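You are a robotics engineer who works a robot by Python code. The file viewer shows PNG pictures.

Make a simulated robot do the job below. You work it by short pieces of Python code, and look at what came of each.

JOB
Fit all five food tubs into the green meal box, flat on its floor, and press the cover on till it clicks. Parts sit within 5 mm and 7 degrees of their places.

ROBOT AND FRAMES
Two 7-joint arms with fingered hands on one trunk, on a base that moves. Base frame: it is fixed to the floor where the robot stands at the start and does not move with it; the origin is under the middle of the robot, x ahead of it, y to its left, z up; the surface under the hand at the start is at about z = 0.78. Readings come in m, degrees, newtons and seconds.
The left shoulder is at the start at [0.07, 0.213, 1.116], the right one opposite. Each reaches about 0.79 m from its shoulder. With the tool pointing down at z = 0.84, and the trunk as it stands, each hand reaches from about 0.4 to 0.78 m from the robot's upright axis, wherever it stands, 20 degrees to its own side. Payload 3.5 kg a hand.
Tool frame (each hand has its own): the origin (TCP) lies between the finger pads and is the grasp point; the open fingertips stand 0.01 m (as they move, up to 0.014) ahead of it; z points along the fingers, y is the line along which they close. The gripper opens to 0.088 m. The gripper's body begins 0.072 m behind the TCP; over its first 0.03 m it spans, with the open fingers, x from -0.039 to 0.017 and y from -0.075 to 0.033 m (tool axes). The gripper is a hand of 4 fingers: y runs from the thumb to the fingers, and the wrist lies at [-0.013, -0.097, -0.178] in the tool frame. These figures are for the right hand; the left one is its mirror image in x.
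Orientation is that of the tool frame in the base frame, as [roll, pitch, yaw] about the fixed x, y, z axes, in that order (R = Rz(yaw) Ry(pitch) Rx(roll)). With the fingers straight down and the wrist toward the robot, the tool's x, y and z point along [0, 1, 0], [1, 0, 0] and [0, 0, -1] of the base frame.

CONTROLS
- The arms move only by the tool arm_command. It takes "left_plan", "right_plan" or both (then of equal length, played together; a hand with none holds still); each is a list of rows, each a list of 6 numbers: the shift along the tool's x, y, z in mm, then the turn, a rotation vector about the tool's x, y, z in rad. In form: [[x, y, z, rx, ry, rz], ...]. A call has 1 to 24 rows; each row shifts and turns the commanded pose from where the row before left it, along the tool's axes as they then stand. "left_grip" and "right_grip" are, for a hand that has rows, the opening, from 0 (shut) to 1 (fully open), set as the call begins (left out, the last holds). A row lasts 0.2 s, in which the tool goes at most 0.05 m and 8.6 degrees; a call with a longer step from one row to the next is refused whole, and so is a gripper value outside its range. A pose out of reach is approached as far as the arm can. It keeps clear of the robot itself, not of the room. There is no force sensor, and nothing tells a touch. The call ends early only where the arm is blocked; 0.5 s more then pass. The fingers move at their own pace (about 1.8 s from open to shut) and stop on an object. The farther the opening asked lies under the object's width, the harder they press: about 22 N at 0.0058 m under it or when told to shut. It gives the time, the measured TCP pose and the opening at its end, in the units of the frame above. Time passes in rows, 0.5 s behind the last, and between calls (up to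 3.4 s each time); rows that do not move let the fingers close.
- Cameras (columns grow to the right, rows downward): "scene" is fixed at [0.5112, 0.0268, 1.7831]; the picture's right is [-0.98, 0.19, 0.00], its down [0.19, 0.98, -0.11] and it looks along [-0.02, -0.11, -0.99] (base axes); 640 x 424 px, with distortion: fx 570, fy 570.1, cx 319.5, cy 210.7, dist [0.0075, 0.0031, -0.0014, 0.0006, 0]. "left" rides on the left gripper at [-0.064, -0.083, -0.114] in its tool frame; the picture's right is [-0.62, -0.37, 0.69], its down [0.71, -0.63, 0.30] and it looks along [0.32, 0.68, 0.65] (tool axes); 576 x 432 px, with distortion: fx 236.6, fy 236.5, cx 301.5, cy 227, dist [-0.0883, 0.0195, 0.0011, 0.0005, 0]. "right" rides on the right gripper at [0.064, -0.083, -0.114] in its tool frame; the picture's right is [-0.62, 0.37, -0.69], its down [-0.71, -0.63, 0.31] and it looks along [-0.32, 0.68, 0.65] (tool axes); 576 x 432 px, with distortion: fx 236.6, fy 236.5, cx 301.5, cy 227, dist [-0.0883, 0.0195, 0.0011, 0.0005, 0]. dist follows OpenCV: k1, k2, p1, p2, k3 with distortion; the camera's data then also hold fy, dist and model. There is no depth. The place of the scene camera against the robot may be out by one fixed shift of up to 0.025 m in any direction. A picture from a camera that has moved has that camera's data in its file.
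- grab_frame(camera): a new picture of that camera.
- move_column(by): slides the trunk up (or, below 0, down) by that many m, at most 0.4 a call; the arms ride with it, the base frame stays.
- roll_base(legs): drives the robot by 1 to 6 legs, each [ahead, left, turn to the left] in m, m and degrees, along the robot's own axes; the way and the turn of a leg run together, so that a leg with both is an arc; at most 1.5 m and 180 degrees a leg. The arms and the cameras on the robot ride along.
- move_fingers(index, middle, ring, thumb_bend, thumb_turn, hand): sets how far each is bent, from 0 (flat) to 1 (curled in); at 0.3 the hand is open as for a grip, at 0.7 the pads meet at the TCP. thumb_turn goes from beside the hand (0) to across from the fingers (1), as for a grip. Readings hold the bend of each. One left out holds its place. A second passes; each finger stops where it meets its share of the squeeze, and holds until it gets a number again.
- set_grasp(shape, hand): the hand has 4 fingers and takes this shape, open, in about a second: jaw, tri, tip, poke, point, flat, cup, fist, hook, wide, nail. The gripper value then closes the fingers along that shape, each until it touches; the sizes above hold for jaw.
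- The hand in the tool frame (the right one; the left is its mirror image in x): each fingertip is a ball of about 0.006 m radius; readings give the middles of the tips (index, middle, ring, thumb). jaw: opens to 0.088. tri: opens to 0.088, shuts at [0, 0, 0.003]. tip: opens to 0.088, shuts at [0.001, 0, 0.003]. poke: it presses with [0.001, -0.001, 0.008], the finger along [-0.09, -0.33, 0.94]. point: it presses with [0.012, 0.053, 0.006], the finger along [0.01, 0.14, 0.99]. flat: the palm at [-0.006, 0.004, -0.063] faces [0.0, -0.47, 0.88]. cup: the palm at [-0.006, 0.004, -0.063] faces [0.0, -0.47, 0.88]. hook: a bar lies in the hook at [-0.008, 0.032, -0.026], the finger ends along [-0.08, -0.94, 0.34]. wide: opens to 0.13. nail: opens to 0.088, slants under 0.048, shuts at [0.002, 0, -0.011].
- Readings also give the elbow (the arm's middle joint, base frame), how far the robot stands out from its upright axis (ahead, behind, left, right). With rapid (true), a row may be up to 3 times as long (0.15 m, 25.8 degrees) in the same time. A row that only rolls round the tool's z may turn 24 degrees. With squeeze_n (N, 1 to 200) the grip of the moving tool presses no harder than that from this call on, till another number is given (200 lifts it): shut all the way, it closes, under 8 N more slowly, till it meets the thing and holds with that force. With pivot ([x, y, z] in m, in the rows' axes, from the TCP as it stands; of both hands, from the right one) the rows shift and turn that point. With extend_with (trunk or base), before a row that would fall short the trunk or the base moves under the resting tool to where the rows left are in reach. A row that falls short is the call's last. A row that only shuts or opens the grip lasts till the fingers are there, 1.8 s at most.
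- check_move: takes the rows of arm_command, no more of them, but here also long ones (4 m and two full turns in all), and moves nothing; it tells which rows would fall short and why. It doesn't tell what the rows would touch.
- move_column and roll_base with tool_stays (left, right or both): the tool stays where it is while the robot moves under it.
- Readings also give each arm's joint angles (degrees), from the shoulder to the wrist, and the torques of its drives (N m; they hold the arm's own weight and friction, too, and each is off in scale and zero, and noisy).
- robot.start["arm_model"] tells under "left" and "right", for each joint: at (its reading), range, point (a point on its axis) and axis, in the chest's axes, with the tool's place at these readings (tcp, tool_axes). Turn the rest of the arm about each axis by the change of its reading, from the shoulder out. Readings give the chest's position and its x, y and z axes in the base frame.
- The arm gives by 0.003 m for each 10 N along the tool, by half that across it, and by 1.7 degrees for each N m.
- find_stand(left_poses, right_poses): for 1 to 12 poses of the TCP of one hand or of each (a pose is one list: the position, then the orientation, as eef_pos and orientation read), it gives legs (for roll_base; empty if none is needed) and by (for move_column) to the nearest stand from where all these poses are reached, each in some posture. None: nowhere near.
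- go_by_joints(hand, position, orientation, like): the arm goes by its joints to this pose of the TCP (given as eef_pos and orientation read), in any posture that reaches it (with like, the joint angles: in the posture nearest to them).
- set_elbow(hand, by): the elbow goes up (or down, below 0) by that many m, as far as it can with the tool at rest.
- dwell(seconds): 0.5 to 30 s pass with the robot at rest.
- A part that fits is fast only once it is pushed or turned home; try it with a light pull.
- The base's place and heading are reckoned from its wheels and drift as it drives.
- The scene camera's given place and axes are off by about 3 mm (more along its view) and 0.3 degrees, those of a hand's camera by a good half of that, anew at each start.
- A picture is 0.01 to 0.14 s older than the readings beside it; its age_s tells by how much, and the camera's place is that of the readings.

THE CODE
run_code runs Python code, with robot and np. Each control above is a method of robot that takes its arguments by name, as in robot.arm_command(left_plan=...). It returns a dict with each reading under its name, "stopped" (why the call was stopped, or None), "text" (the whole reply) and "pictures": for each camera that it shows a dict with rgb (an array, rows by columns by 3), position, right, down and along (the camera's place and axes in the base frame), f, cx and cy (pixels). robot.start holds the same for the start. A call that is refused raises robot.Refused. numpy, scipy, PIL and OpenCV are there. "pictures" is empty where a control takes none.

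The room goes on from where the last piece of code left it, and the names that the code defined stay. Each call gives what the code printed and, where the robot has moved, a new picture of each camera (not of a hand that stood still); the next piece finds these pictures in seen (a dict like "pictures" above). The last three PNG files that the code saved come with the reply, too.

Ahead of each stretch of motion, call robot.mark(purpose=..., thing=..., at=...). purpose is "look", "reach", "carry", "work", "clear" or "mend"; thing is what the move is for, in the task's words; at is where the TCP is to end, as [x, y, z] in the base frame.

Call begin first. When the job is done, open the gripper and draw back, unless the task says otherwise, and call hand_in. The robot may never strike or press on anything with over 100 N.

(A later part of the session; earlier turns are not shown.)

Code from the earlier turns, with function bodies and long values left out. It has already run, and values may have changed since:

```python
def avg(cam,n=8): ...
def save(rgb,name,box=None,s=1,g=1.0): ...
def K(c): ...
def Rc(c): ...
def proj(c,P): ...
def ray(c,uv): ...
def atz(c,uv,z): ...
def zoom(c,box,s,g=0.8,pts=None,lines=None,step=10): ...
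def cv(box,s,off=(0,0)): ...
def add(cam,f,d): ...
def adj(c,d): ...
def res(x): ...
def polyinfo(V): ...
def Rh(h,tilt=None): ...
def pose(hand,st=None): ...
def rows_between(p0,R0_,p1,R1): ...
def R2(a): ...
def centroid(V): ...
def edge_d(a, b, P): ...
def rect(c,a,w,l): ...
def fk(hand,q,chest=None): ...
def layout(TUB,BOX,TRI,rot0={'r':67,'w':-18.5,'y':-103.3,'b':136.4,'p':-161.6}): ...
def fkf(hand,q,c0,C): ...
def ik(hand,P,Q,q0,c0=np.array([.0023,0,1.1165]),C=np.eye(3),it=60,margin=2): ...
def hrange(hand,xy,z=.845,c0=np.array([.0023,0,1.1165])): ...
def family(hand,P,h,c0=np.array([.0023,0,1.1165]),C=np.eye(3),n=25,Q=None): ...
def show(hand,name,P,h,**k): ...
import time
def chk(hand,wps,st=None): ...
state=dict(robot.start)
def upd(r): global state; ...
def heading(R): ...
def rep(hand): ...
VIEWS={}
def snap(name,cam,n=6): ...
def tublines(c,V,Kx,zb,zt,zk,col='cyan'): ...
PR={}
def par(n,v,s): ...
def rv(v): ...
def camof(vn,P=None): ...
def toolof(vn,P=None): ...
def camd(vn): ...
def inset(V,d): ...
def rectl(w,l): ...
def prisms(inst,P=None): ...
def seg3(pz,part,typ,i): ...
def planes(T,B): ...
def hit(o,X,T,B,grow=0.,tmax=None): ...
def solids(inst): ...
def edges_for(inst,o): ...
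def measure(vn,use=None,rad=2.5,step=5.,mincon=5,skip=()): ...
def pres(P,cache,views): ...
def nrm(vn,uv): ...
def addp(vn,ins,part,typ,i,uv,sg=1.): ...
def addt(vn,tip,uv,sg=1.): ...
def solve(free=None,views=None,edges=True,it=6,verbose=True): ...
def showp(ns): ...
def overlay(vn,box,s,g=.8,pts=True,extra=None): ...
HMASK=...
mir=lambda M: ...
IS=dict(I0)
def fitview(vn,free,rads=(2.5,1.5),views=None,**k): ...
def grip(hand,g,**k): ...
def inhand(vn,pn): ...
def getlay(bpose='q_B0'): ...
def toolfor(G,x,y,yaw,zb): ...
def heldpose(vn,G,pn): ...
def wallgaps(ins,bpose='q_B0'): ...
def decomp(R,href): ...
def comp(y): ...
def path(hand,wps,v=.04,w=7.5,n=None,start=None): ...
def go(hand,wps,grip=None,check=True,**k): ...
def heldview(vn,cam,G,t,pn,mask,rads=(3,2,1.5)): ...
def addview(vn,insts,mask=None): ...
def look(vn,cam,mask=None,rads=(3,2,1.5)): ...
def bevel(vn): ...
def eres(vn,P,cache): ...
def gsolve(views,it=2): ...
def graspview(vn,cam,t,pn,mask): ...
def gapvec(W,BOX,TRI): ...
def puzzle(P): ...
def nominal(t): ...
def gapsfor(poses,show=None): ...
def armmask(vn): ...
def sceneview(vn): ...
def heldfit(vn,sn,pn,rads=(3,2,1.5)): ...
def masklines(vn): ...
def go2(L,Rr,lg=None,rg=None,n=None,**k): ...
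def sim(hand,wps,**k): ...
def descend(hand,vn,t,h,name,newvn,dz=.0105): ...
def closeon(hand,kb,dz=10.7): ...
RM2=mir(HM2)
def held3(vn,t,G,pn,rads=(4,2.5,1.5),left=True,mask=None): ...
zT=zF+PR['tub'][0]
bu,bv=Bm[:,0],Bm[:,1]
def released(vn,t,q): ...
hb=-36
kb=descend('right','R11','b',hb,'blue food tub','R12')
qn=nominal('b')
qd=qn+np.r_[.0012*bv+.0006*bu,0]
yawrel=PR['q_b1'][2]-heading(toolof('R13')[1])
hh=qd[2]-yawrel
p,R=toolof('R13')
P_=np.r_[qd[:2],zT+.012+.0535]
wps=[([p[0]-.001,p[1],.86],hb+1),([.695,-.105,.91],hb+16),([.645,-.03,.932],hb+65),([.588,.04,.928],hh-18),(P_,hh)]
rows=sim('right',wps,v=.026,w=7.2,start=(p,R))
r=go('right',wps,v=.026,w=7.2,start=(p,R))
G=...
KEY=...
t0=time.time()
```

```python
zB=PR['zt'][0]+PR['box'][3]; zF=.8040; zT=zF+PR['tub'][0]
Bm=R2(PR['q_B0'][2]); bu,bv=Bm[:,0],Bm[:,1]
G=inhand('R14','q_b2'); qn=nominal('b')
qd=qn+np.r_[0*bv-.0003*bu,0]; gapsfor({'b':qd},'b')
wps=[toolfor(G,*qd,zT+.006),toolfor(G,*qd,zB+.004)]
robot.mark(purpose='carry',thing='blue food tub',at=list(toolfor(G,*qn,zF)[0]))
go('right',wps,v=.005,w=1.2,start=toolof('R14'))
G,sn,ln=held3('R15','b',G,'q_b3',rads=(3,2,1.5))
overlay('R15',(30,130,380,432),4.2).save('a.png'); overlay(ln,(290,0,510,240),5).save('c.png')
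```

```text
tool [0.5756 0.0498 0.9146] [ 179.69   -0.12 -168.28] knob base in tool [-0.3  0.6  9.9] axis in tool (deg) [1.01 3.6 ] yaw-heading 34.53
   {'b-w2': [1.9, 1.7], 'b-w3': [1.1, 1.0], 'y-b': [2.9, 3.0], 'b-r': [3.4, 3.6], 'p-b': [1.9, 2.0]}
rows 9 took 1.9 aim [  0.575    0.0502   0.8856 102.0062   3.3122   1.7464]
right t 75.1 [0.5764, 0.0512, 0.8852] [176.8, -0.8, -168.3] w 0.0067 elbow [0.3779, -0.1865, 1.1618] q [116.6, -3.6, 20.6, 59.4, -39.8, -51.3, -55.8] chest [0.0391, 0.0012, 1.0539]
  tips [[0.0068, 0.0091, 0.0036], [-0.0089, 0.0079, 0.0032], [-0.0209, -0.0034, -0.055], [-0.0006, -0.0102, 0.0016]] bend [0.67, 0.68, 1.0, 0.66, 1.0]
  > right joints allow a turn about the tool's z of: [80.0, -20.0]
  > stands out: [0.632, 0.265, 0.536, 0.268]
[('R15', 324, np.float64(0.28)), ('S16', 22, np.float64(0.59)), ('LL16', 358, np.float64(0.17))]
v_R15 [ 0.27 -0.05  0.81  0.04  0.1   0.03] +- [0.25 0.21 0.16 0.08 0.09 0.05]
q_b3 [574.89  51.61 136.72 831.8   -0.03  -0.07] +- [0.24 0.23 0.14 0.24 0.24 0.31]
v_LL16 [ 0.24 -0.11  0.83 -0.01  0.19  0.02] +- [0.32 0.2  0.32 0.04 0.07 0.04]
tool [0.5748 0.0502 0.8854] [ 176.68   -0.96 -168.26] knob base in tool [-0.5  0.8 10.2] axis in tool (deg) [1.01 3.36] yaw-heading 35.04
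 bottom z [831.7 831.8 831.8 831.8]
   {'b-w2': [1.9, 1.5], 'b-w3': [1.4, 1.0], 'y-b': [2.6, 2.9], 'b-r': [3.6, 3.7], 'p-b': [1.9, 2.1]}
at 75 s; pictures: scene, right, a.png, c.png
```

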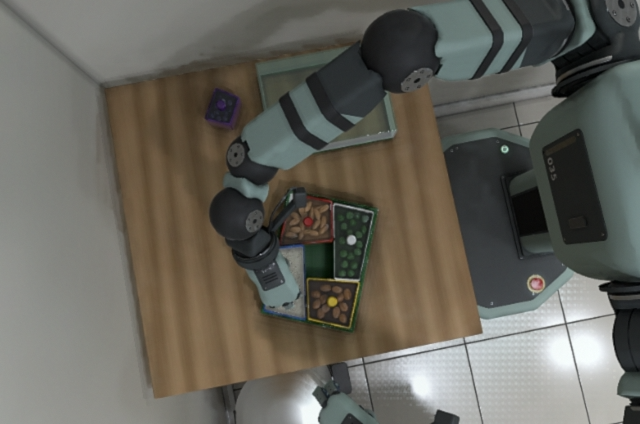

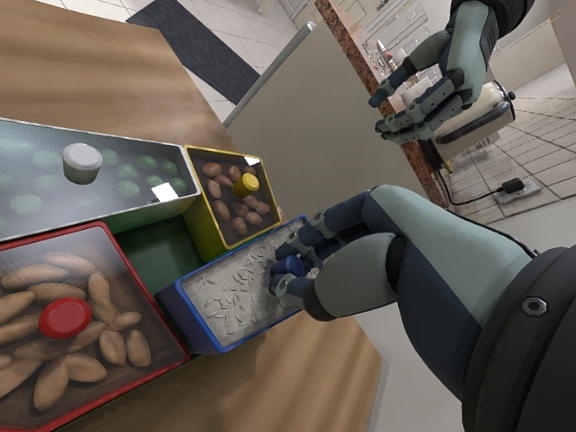

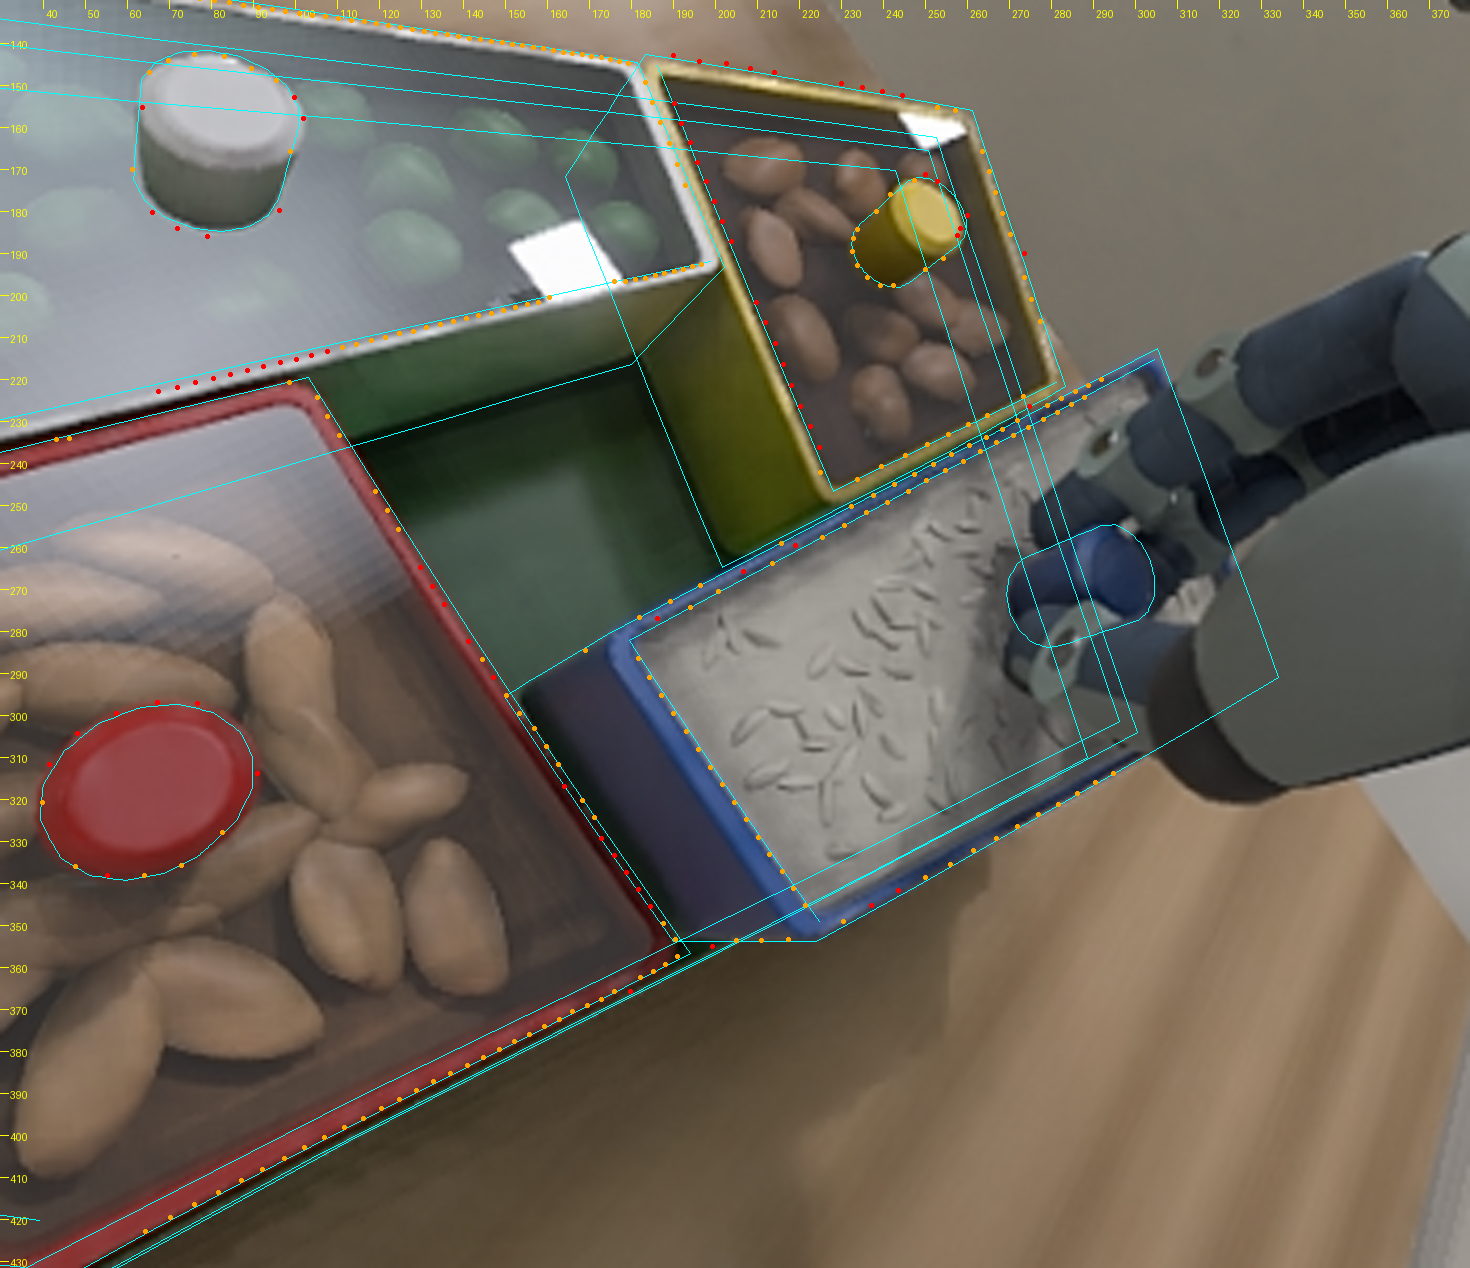

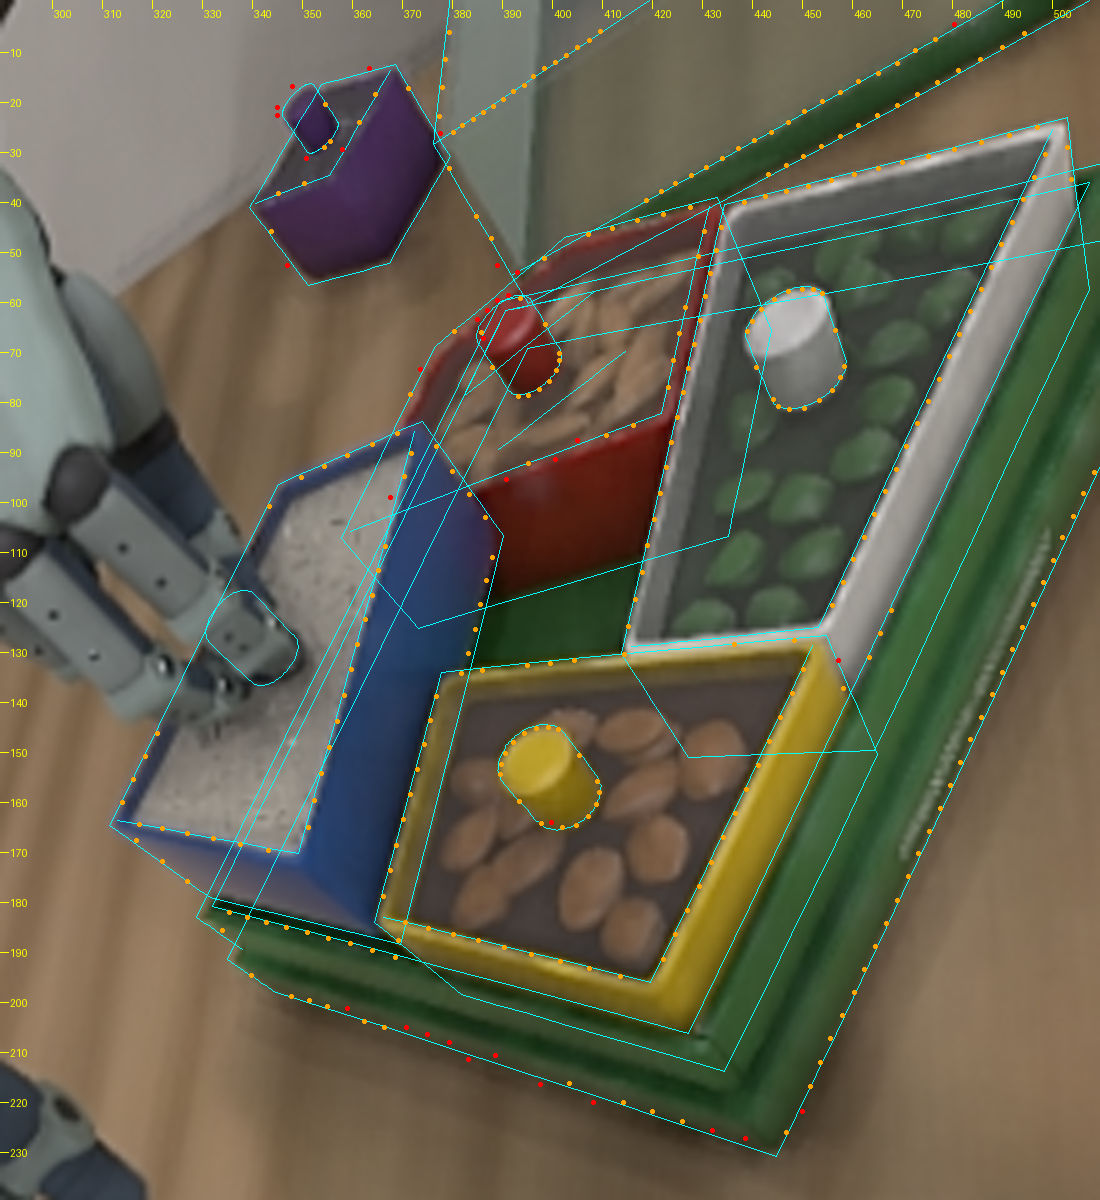

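```python
qm=qn+np.r_[.0006*bv+.0004*bu,0]; qf=qn+np.r_[-.0002*bv-.0004*bu,0]
wps=[toolfor(G,*qm,zB-.001),toolfor(G,*qm,zB-.007),toolfor(G,*qf,zF+.003)]
go('right',wps,v=.0045,w=1.2,start=toolof('R15'))
G,sn,ln=held3('R16','b',G,'q_b4',rads=(3,2,1.5))
overlay('R16',(30,130,380,432),4.2).save('a.png'); overlay(ln,(290,0,510,240),5).save('c.png')
```

```text
rows 8 took 1.9 aim [  0.5751   0.0502   0.8606 101.5213   3.0912   1.672 ]
right t 77.0 [0.576, 0.052, 0.8597] [176.8, -0.8, -168.2] w 0.0068 elbow [0.382, -0.1806, 1.1526] q [114.0, -4.4, 19.1, 59.2, -39.6, -49.0, -57.6] chest [0.0392, 0.0012, 1.0539]
  tips [[0.0065, 0.0083, 0.0023], [-0.0073, 0.0081, 0.0024], [-0.0209, -0.0034, -0.055], [-0.0006, -0.0102, 0.0016]] bend [0.67, 0.68, 1.0, 0.66, 1.0]
  > right joints allow a turn about the tool's z of: [80.0, -20.0]
  > stands out: [0.632, 0.265, 0.536, 0.269]
[('R16', 350, np.float64(0.35)), ('S17', 11, np.float64(0.39)), ('LL17', 348, np.float64(0.2))]
v_R16 [ 0.93 -0.67  0.17 -0.09 -0.06 -0.01] +- [0.22 0.17 0.15 0.07 0.08 0.05]
q_b4 [574.17  51.1  136.75 806.91  -0.58   0.64] +- [0.38 0.39 0.17 0.33 0.43 0.52]
v_LL17 [ 0.34 -0.28  0.7  -0.02  0.25  0.04] +- [0.33 0.21 0.33 0.04 0.07 0.04]
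tool [0.5747 0.0504 0.8603] [ 176.84   -0.87 -168.17] knob base in tool [-0.3  0.6 10. ] axis in tool (deg) [0.11 3.59] yaw-heading 34.98
 bottom z [806.5 806.  807.4 807.9]
   {'b-w2': [2.6, 2.2], 'b-w3': [1.9, 1.4], 'y-b': [2.0, 2.3], 'b-r': [3.1, 3.1], 'p-b': [1.3, 1.5]}
at 77 s; pictures: scene, right, a.png, c.png
```

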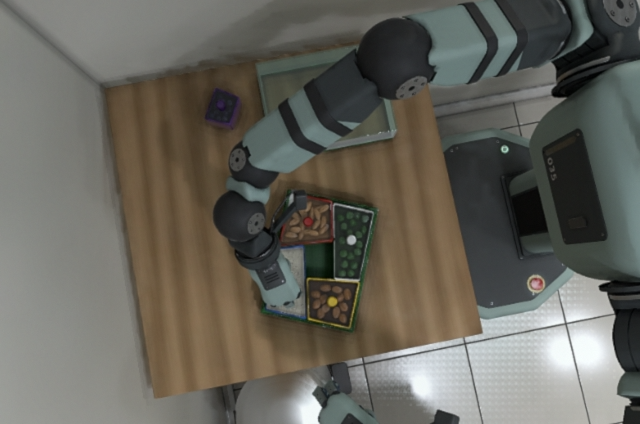

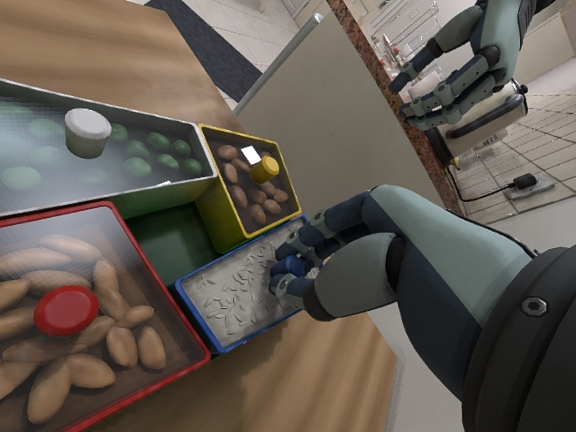

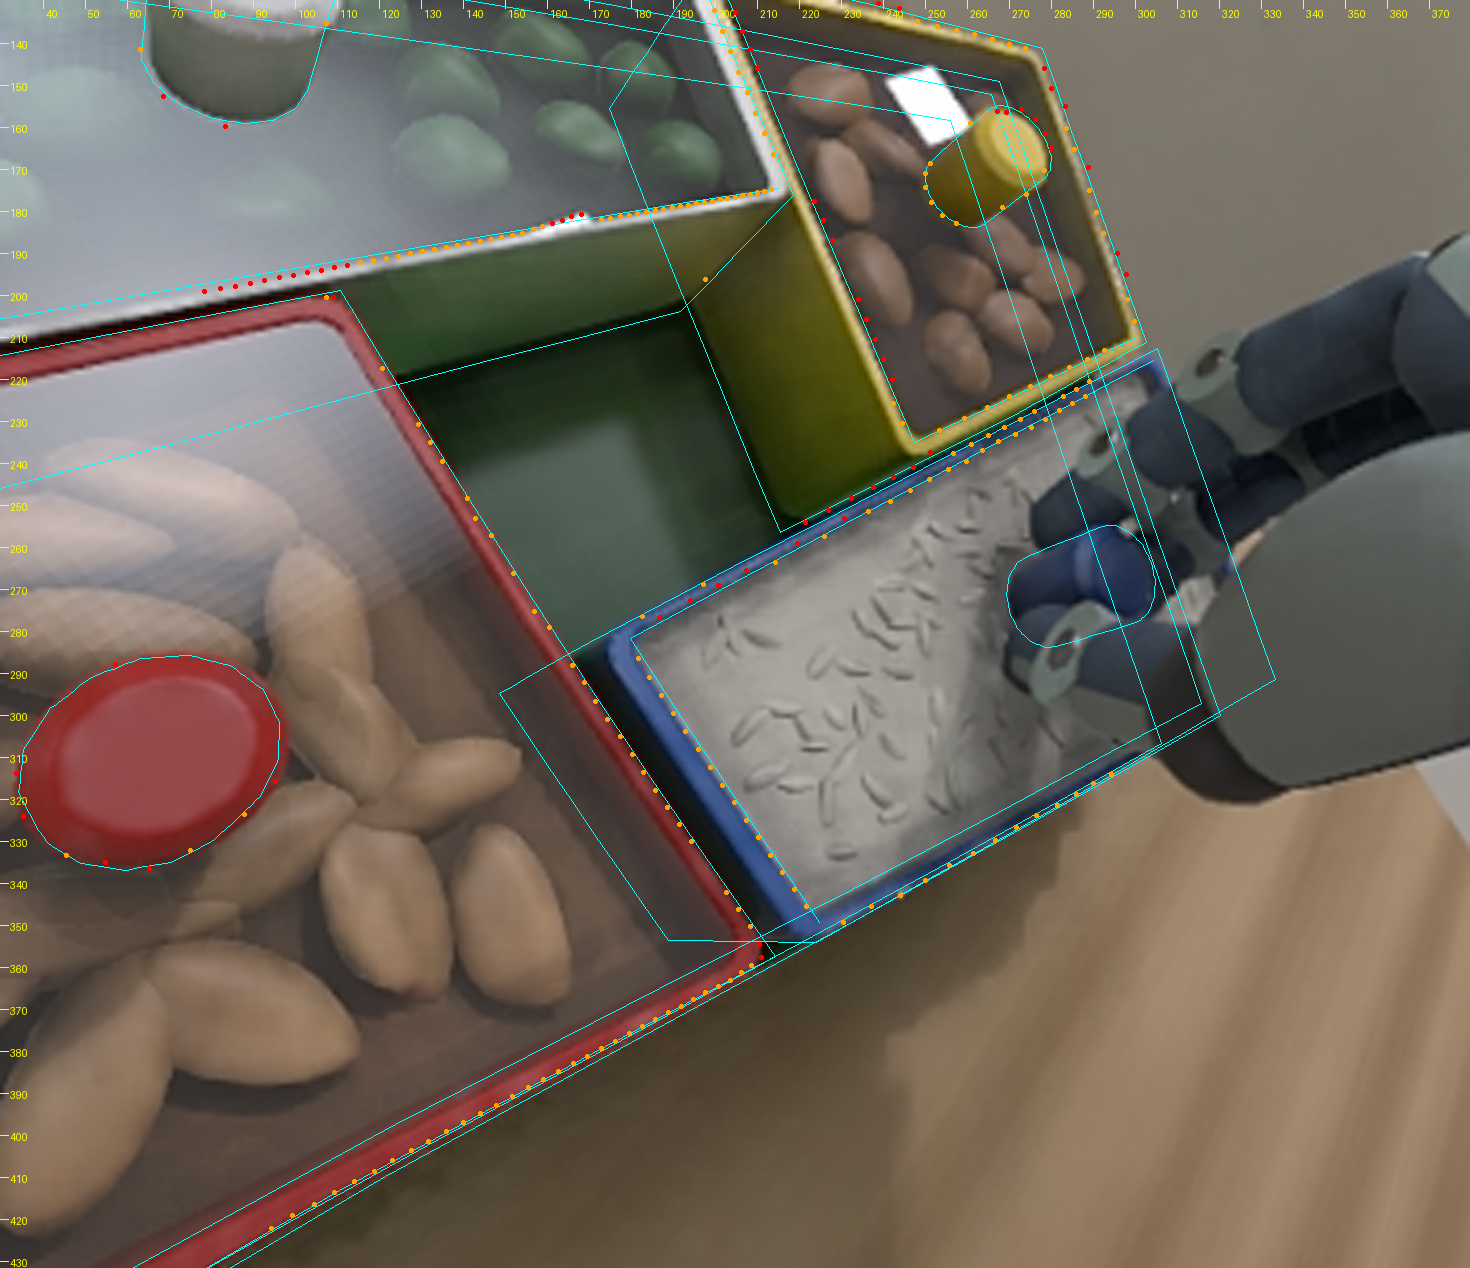

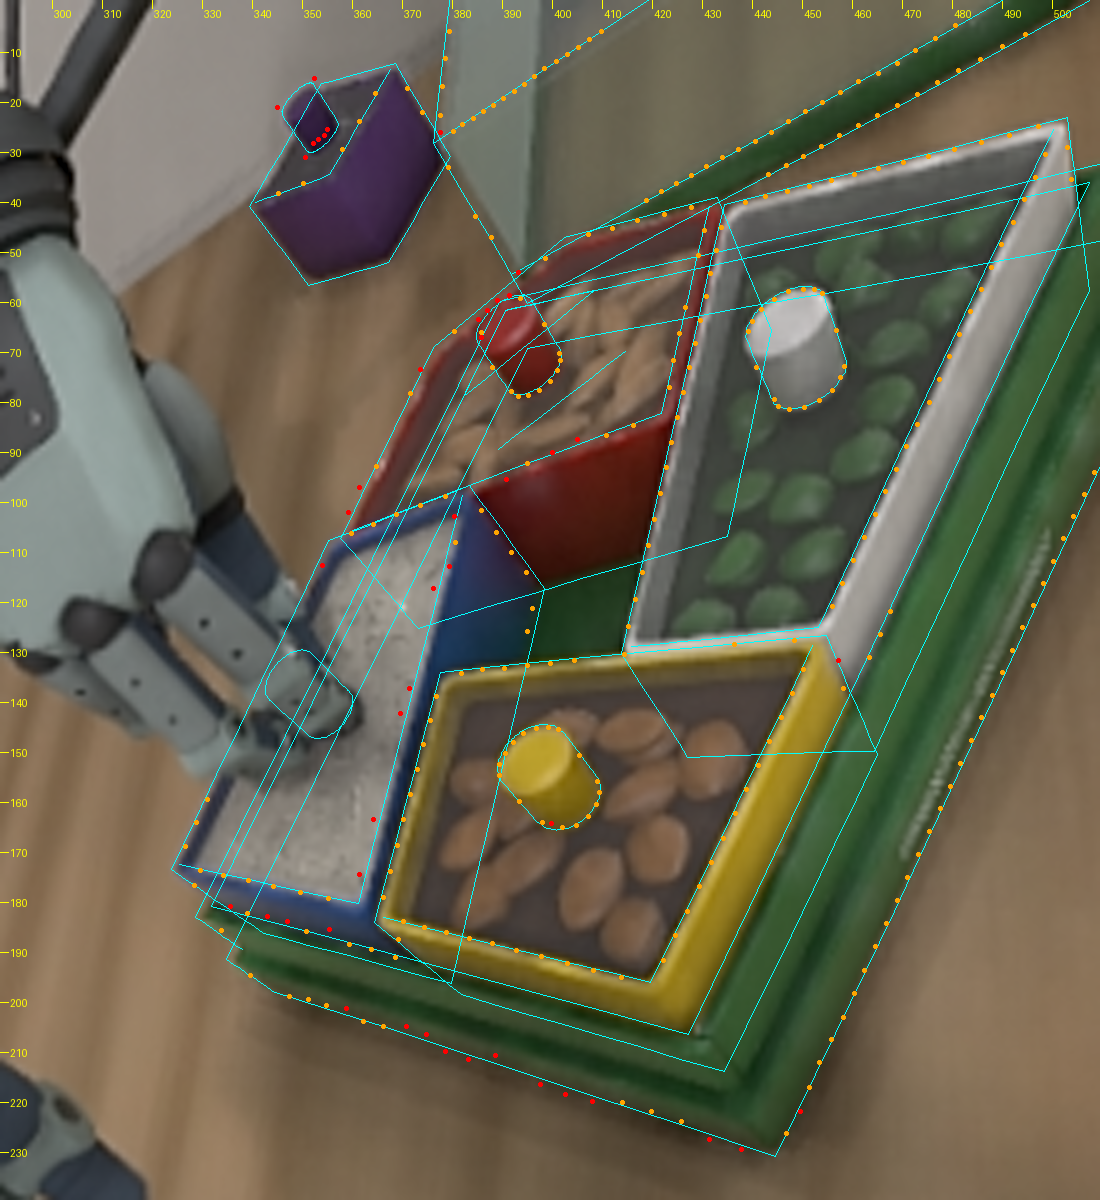

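```python
q=PR['q_b4']; G15=inhand('R15','q_b3'); p,R=toolof('R16')
wp=(p+np.r_[-.0005*bu-.0003*bv,-.0035],rv([0,0,np.radians(-.15)])@R)
robot.mark(purpose='carry',thing='blue food tub',at=list(wp[0]))
go('right',[wp],n=2,start=(p,R))
robot.mark(purpose='clear',thing='blue food tub',at=list(wp[0]))
grip('right',.36)
sn,ln=released('R17','b',q)
overlay(ln,(290,0,510,240),5).save('c.png')
p,R=toolof('R17'); kp=PR['q_p0'][:2]; qp=nominal('p'); print(qp)
for hp in(-65,-80):
    wps=[([p[0],p[1],p[2]+.028],R),([.58,.02,.915],80),([.61,-.14,.92],0),([.63,-.25,.89],hp+12),([*kp,.868],hp),([*kp,.833],hp),([*kp,.90],hp+8),([.58,-.13,.93],hp+100),([*qp[:2],.92],hp+199),([*qp[:2],.857],hp+199)]
    rows,ps=path('right',wps,v=.03,w=8,start=(p,R),n=48); q_=np.array(state['right_joint angles']); c0=np.array(state['chest position'])
    print(hp)
    for i,y_ in enumerate(ps):
        q_,ok=ik('right',y_[:3],comp(y_),q_,c0,margin=0)
        if i%3==2 or not ok: P=fk('right',q_)[2]; print(y_[:4].round(3),ok,q_.round(),P[3].round(2),P[4].round(2))
    print(chk('right',wps))
```

```text
tool [0.5748 0.0502 0.8854] [ 176.68   -0.96 -168.26] knob base in tool [-0.5  0.8 10.2] axis in tool (deg) [1.01 3.36] yaw-heading 35.04
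rows 2 took 0.6 aim [  0.5753   0.0505   0.8568 101.6524   2.9176   1.4923]
right t 77.6 [0.5768, 0.0529, 0.8571] [176.8, -0.8, -168.3] w 0.0073 elbow [0.3852, -0.1819, 1.1481] q [113.6, -4.5, 19.1, 58.7, -39.5, -49.0, -57.7] chest [0.0392, 0.0012, 1.0539]
  tips [[0.0076, 0.0081, 0.0023], [-0.007, 0.0074, 0.0032], [-0.0209, -0.0034, -0.055], [-0.0013, -0.011, 0.0013]] bend [0.69, 0.69, 1.0, 0.65, 1.0]
  > right joints allow a turn about the tool's z of: [80.0, -20.0]
  > stands out: [0.632, 0.265, 0.536, 0.269]
right t 79.2 [0.5768, 0.0529, 0.8567] [176.8, -0.8, -168.2] w 0.0328 elbow [0.3854, -0.1808, 1.1477] q [113.4, -4.5, 19.1, 58.5, -39.5, -49.1, -57.7] chest [0.0389, 0.0012, 1.0539]
  tips [[0.0076, 0.022, 0.0033], [-0.0072, 0.0221, 0.0028], [-0.0215, -0.0055, -0.0461], [-0.0001, -0.0226, 0.0026]] bend [0.55, 0.56, 0.95, 0.54, 1.0]
v_R17 [ 0.49 -0.86  1.12 -0.05  0.01 -0.17] +- [0.19 0.15 0.14 0.07 0.08 0.05]
v_LL18 [ 0.47 -0.41  0.73 -0.01  0.26  0.03] +- [0.33 0.21 0.33 0.04 0.07 0.04]
q_b_in [574.7   49.84 137.73 802.81  -0.33   0.45] +- [0.43 0.4  0.2  0.32 0.43 0.54]
   {'b-w2': [4.3, 2.7], 'b-w3': [1.8, -0.5], 'y-b': [1.6, 3.1], 'b-r': [2.1, 1.3], 'p-b': [2.1, 3.2]}
[   0.51738538    0.02512431 -160.88148674]
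-65
[ 0.578  0.032  0.911 88.08 ] True [127.  -3.  17.  71. -35. -41. -49.] [ 0.36 -0.19  1.21] [ 0.55 -0.12  1.11]
[ 0.585 -0.012  0.917 61.591] True [138.  -2.  13.  88. -24. -24. -38.] [ 0.33 -0.19  1.25] [ 0.51 -0.15  1.13]
[ 0.596 -0.066  0.919 35.057] True [144.  -1.  10.  99. -11. -12. -21.] [ 0.3  -0.2   1.28] [ 0.48 -0.16  1.14]
[ 0.607 -0.122  0.92   8.524] True [147.  -3.   9. 103.   2.  -8.  -1.] [ 0.29 -0.19  1.29] [ 0.46 -0.16  1.15]
[  0.617  -0.179   0.916 -18.009] True [145.  -6.   8. 100.  16. -11.  20.] [ 0.3  -0.18  1.28] [ 0.47 -0.15  1.14]
[  0.627  -0.235   0.898 -44.542] True [138.  -8.   5.  92.  29. -19.  38.] [ 0.32 -0.17  1.25] [ 0.5  -0.15  1.12]
[  0.633  -0.268   0.848 -65.   ] True [126.  -8.   3.  81.  38. -27.  51.] [ 0.36 -0.17  1.2 ] [ 0.53 -0.15  1.06]
[  0.632  -0.266   0.905 -52.563] True [136.  -6.   3.  88.  32. -24.  40.] [ 0.33 -0.18  1.25] [ 0.51 -0.16  1.12]
[  0.62   -0.233   0.92  -26.028] True [145.  -3.   3.  99.  18. -12.  21.] [ 0.3  -0.2   1.28] [ 0.48 -0.18  1.14]
[ 0.602 -0.188  0.927  0.505] True [150.   1.   4. 105.   3.  -7.  -1.] [ 0.28 -0.22  1.29] [ 0.46 -0.2   1.16]
[ 0.585 -0.143  0.93  27.039] True [150.   5.   4. 106. -10. -11. -23.] [ 0.28 -0.23  1.29] [ 0.46 -0.22  1.16]
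[ 0.569 -0.101  0.93  53.571] True [146.   7.   5. 100. -22. -22. -42.] [ 0.3  -0.24  1.28] [ 0.47 -0.22  1.15]
[ 0.552 -0.06   0.929 80.104] True [139.   6.   9.  91. -33. -36. -55.] [ 0.32 -0.24  1.26] [ 0.5  -0.21  1.14]
[  0.535  -0.018   0.927 106.639] True [131.   3.  15.  78. -42. -52. -64.] [ 0.35 -0.22  1.23] [ 0.54 -0.17  1.12]
[  0.518   0.024   0.922 133.174] True [120.  -2.  25.  61. -48. -72. -70.] [ 0.37 -0.19  1.18] [ 0.57 -0.11  1.1 ]
[  0.517   0.025   0.857 134.   ] True [115.  -6.  18.  61. -49. -66. -76.] [ 0.38 -0.17  1.15] [ 0.57 -0.1   1.05]
every row is in reach
-80
[ 0.578  0.031  0.912 87.283] True [127.  -3.  16.  72. -34. -41. -49.] [ 0.36 -0.19  1.21] [ 0.55 -0.12  1.11]
[ 0.586 -0.016  0.917 59.819] True [138.  -2.  12.  89. -23. -23. -37.] [ 0.32 -0.2   1.26] [ 0.5  -0.15  1.13]
[ 0.597 -0.075  0.919 32.318] True [145.  -1.  10.  99. -10. -11. -20.] [ 0.3  -0.2   1.28] [ 0.47 -0.16  1.14]
[ 0.608 -0.131  0.92   4.817] True [147.  -3.   9. 103.   4.  -8.   2.] [ 0.29 -0.19  1.29] [ 0.46 -0.16  1.15]
[  0.617  -0.179   0.916 -22.685] True [145.  -7.   8. 100.  19. -13.  24.] [ 0.3  -0.17  1.28] [ 0.47 -0.14  1.14]
[  0.625  -0.223   0.903 -50.186] True [138. -10.   7.  90.  32. -24.  43.] [ 0.32 -0.16  1.25] [ 0.5  -0.13  1.12]
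[  0.632  -0.264   0.878 -77.7  ] True [125. -11.   2.  73.  44. -41.  55.] [ 0.36 -0.15  1.2 ] [ 0.55 -0.13  1.08]
[  0.633  -0.268   0.89  -74.366] True [128. -11.   2.  75.  42. -39.  53.] [ 0.35 -0.16  1.21] [ 0.54 -0.13  1.09]
[  0.623  -0.243   0.918 -47.485] True [141.  -7.   5.  92.  30. -23.  38.] [ 0.31 -0.17  1.26] [ 0.5  -0.15  1.13]
[  0.606  -0.198   0.926 -19.984] True [148.  -4.   7. 103.  16. -11.  20.] [ 0.29 -0.19  1.29] [ 0.46 -0.16  1.15]
[ 0.588 -0.15   0.93   7.518] True [151.   0.   7. 108.   2.  -7.  -3.] [ 0.27 -0.21  1.3 ] [ 0.44 -0.18  1.16]
[ 0.571 -0.107  0.93  35.017] True [150.   4.   7. 107. -12. -12. -27.] [ 0.28 -0.23  1.29] [ 0.45 -0.2   1.16]
[ 0.554 -0.064  0.929 62.52 ] True [145.   5.   9. 100. -24. -24. -45.] [ 0.3  -0.23  1.28] [ 0.48 -0.2   1.15]
[ 0.536 -0.021  0.927 90.021] True [137.   3.  13.  89. -34. -39. -58.] [ 0.33 -0.22  1.25] [ 0.51 -0.17  1.13]
[  0.518   0.023   0.922 117.522] True [128.  -2.  20.  73. -43. -58. -66.] [ 0.36 -0.19  1.21] [ 0.54 -0.12  1.11]
[  0.517   0.025   0.857 119.   ] True [121.  -5.  16.  73. -42. -52. -73.] [ 0.37 -0.18  1.18] [ 0.55 -0.12  1.06]
every row is in reach
at 79 s; pictures: scene, right, c.png
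```

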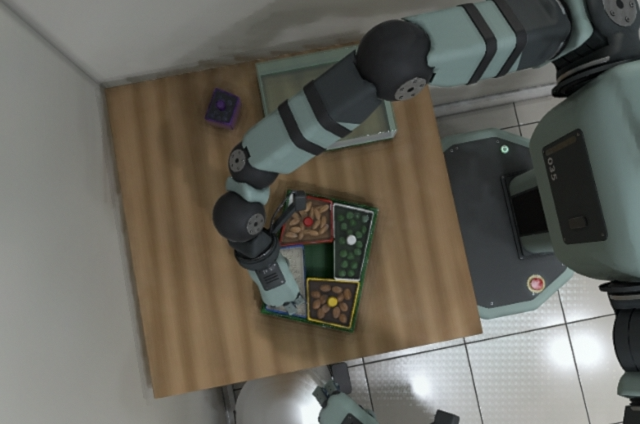

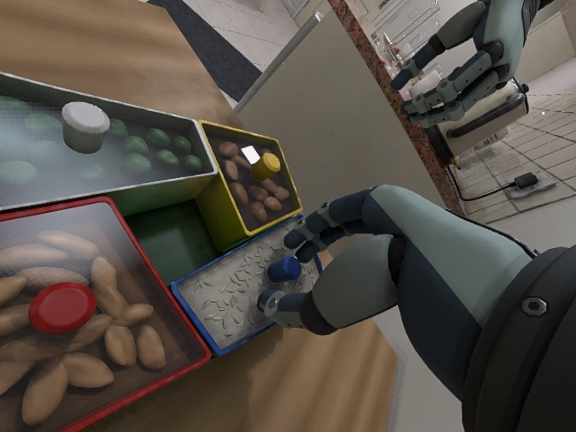

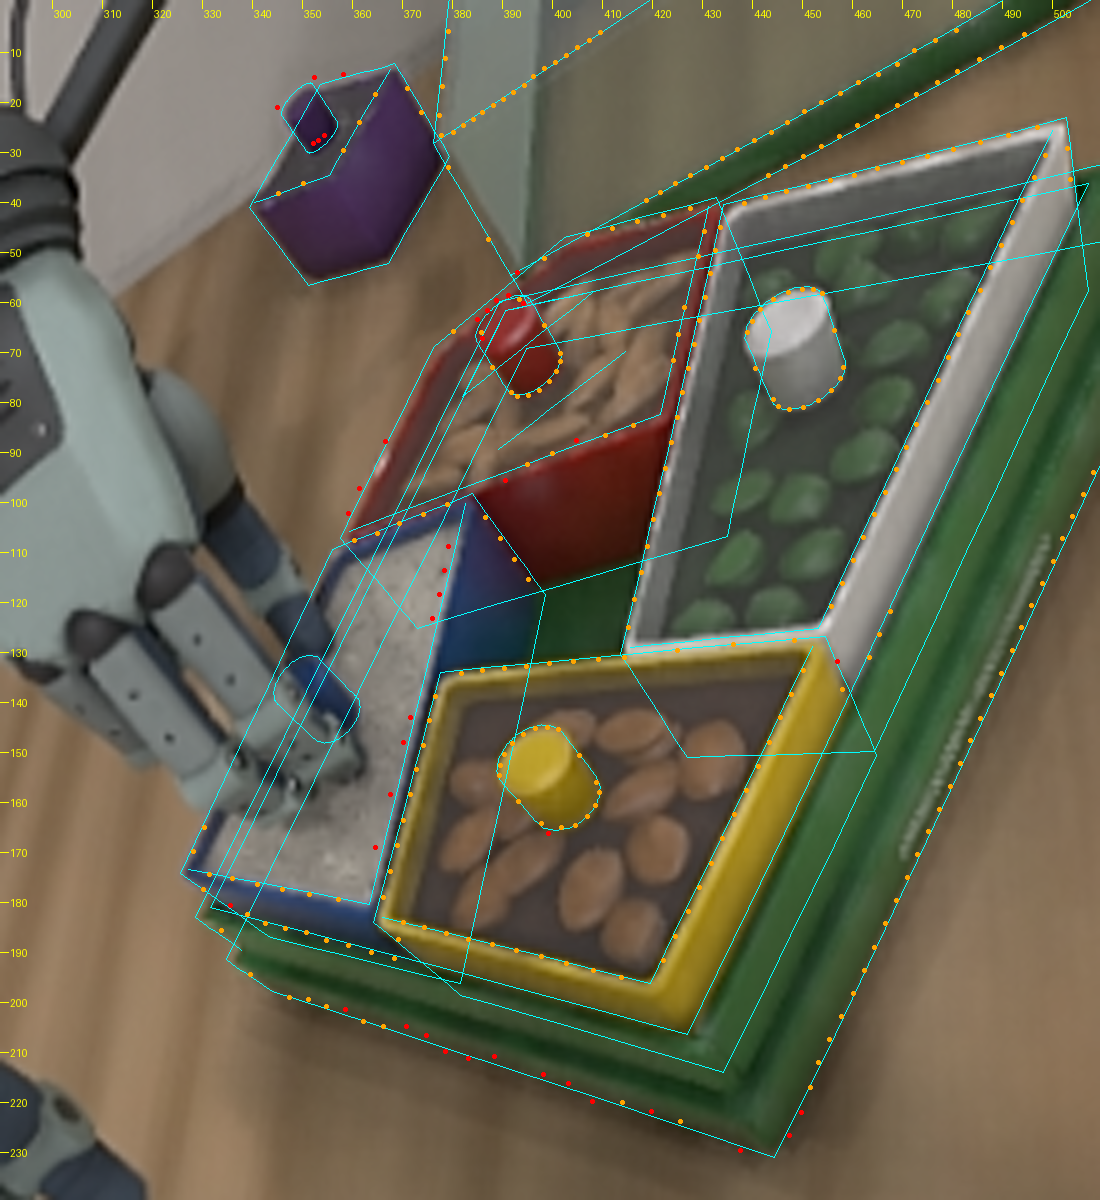

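```python
hp=-70
wps=[([p[0],p[1],p[2]+.026],R),([.58,.02,.912],80),([.61,-.14,.915],5),([.63,-.25,.888],hp+14),([*kp,.868],hp)]
rows,ps=path('right',wps,v=.03,w=8.4,start=(p,R)); print(len(rows),np.degrees(np.linalg.norm(np.array(rows)[:,3:],axis=1)).round(1))
robot.mark(purpose='reach',thing='purple food tub',at=[*kp,.868])
r=go('right',wps,v=.03,w=8.4,start=(p,R))
if r is not None:
    look('R18','right',rads=(4,2.5,1.5)); sceneview('S21'); measure('S21',rad=1.6)
    snap('L21','left'); addview('L21',IS.values(),HMASK); VIEWS['L21']['mask']=HMASK+armmask('L21'); fitview('L21',['v_L21','q_b_in'])
    overlay('R18',(120,120,400,432),4.5).save('a.png'); overlay('S21',(250,180,390,340),8).save('b.png'); overlay('L21',(290,0,540,240),5).save('c.png')
```

```text
23 [0.  4.3 8.4 8.4 8.4 8.4 8.4 8.4 8.4 8.4 8.4 8.4 8.4 8.4 8.4 8.4 8.4 8.4 8.4 8.4 8.4 5.9 2.5]
rows 23 took 5.1 aim [  0.6328  -0.2675   0.868  -70.       0.       0.    ]
right t 84.3 [0.6317, -0.2657, 0.8647] [-179.6, -0.1, 20.0] w 0.0328 elbow [0.3558, -0.1692, 1.2052] q [127.2, -8.2, 4.9, 78.7, 42.3, -32.0, 51.4] chest [0.0388, 0.0009, 1.0534]
  tips [[0.0076, 0.0211, 0.0033], [-0.0072, 0.0221, 0.0028], [-0.0215, -0.0055, -0.0461], [-0.0001, -0.0226, 0.0026]] bend [0.56, 0.56, 0.95, 0.54, 1.0]
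  > right joints allow a turn about the tool's z of: [60.0, -160.0]
  > stands out: [0.644, 0.265, 0.535, 0.321]
R18 122 0.23
v_R18 [ 0.18  0.1   0.97 -0.02 -0.05 -0.09] +- [0.35 0.36 0.4  0.11 0.09 0.1 ]
L21 363 0.2
v_L21 [ 0.24 -0.22  0.76 -0.01  0.19  0.02] +- [0.33 0.22 0.34 0.04 0.07 0.04]
q_b_in [574.31  50.28 137.33 803.21   0.34   2.5 ] +- [0.83 1.11 0.49 0.99 0.47 0.52]
at 84 s; pictures: scene, right, a.png, b.png, c.png
```

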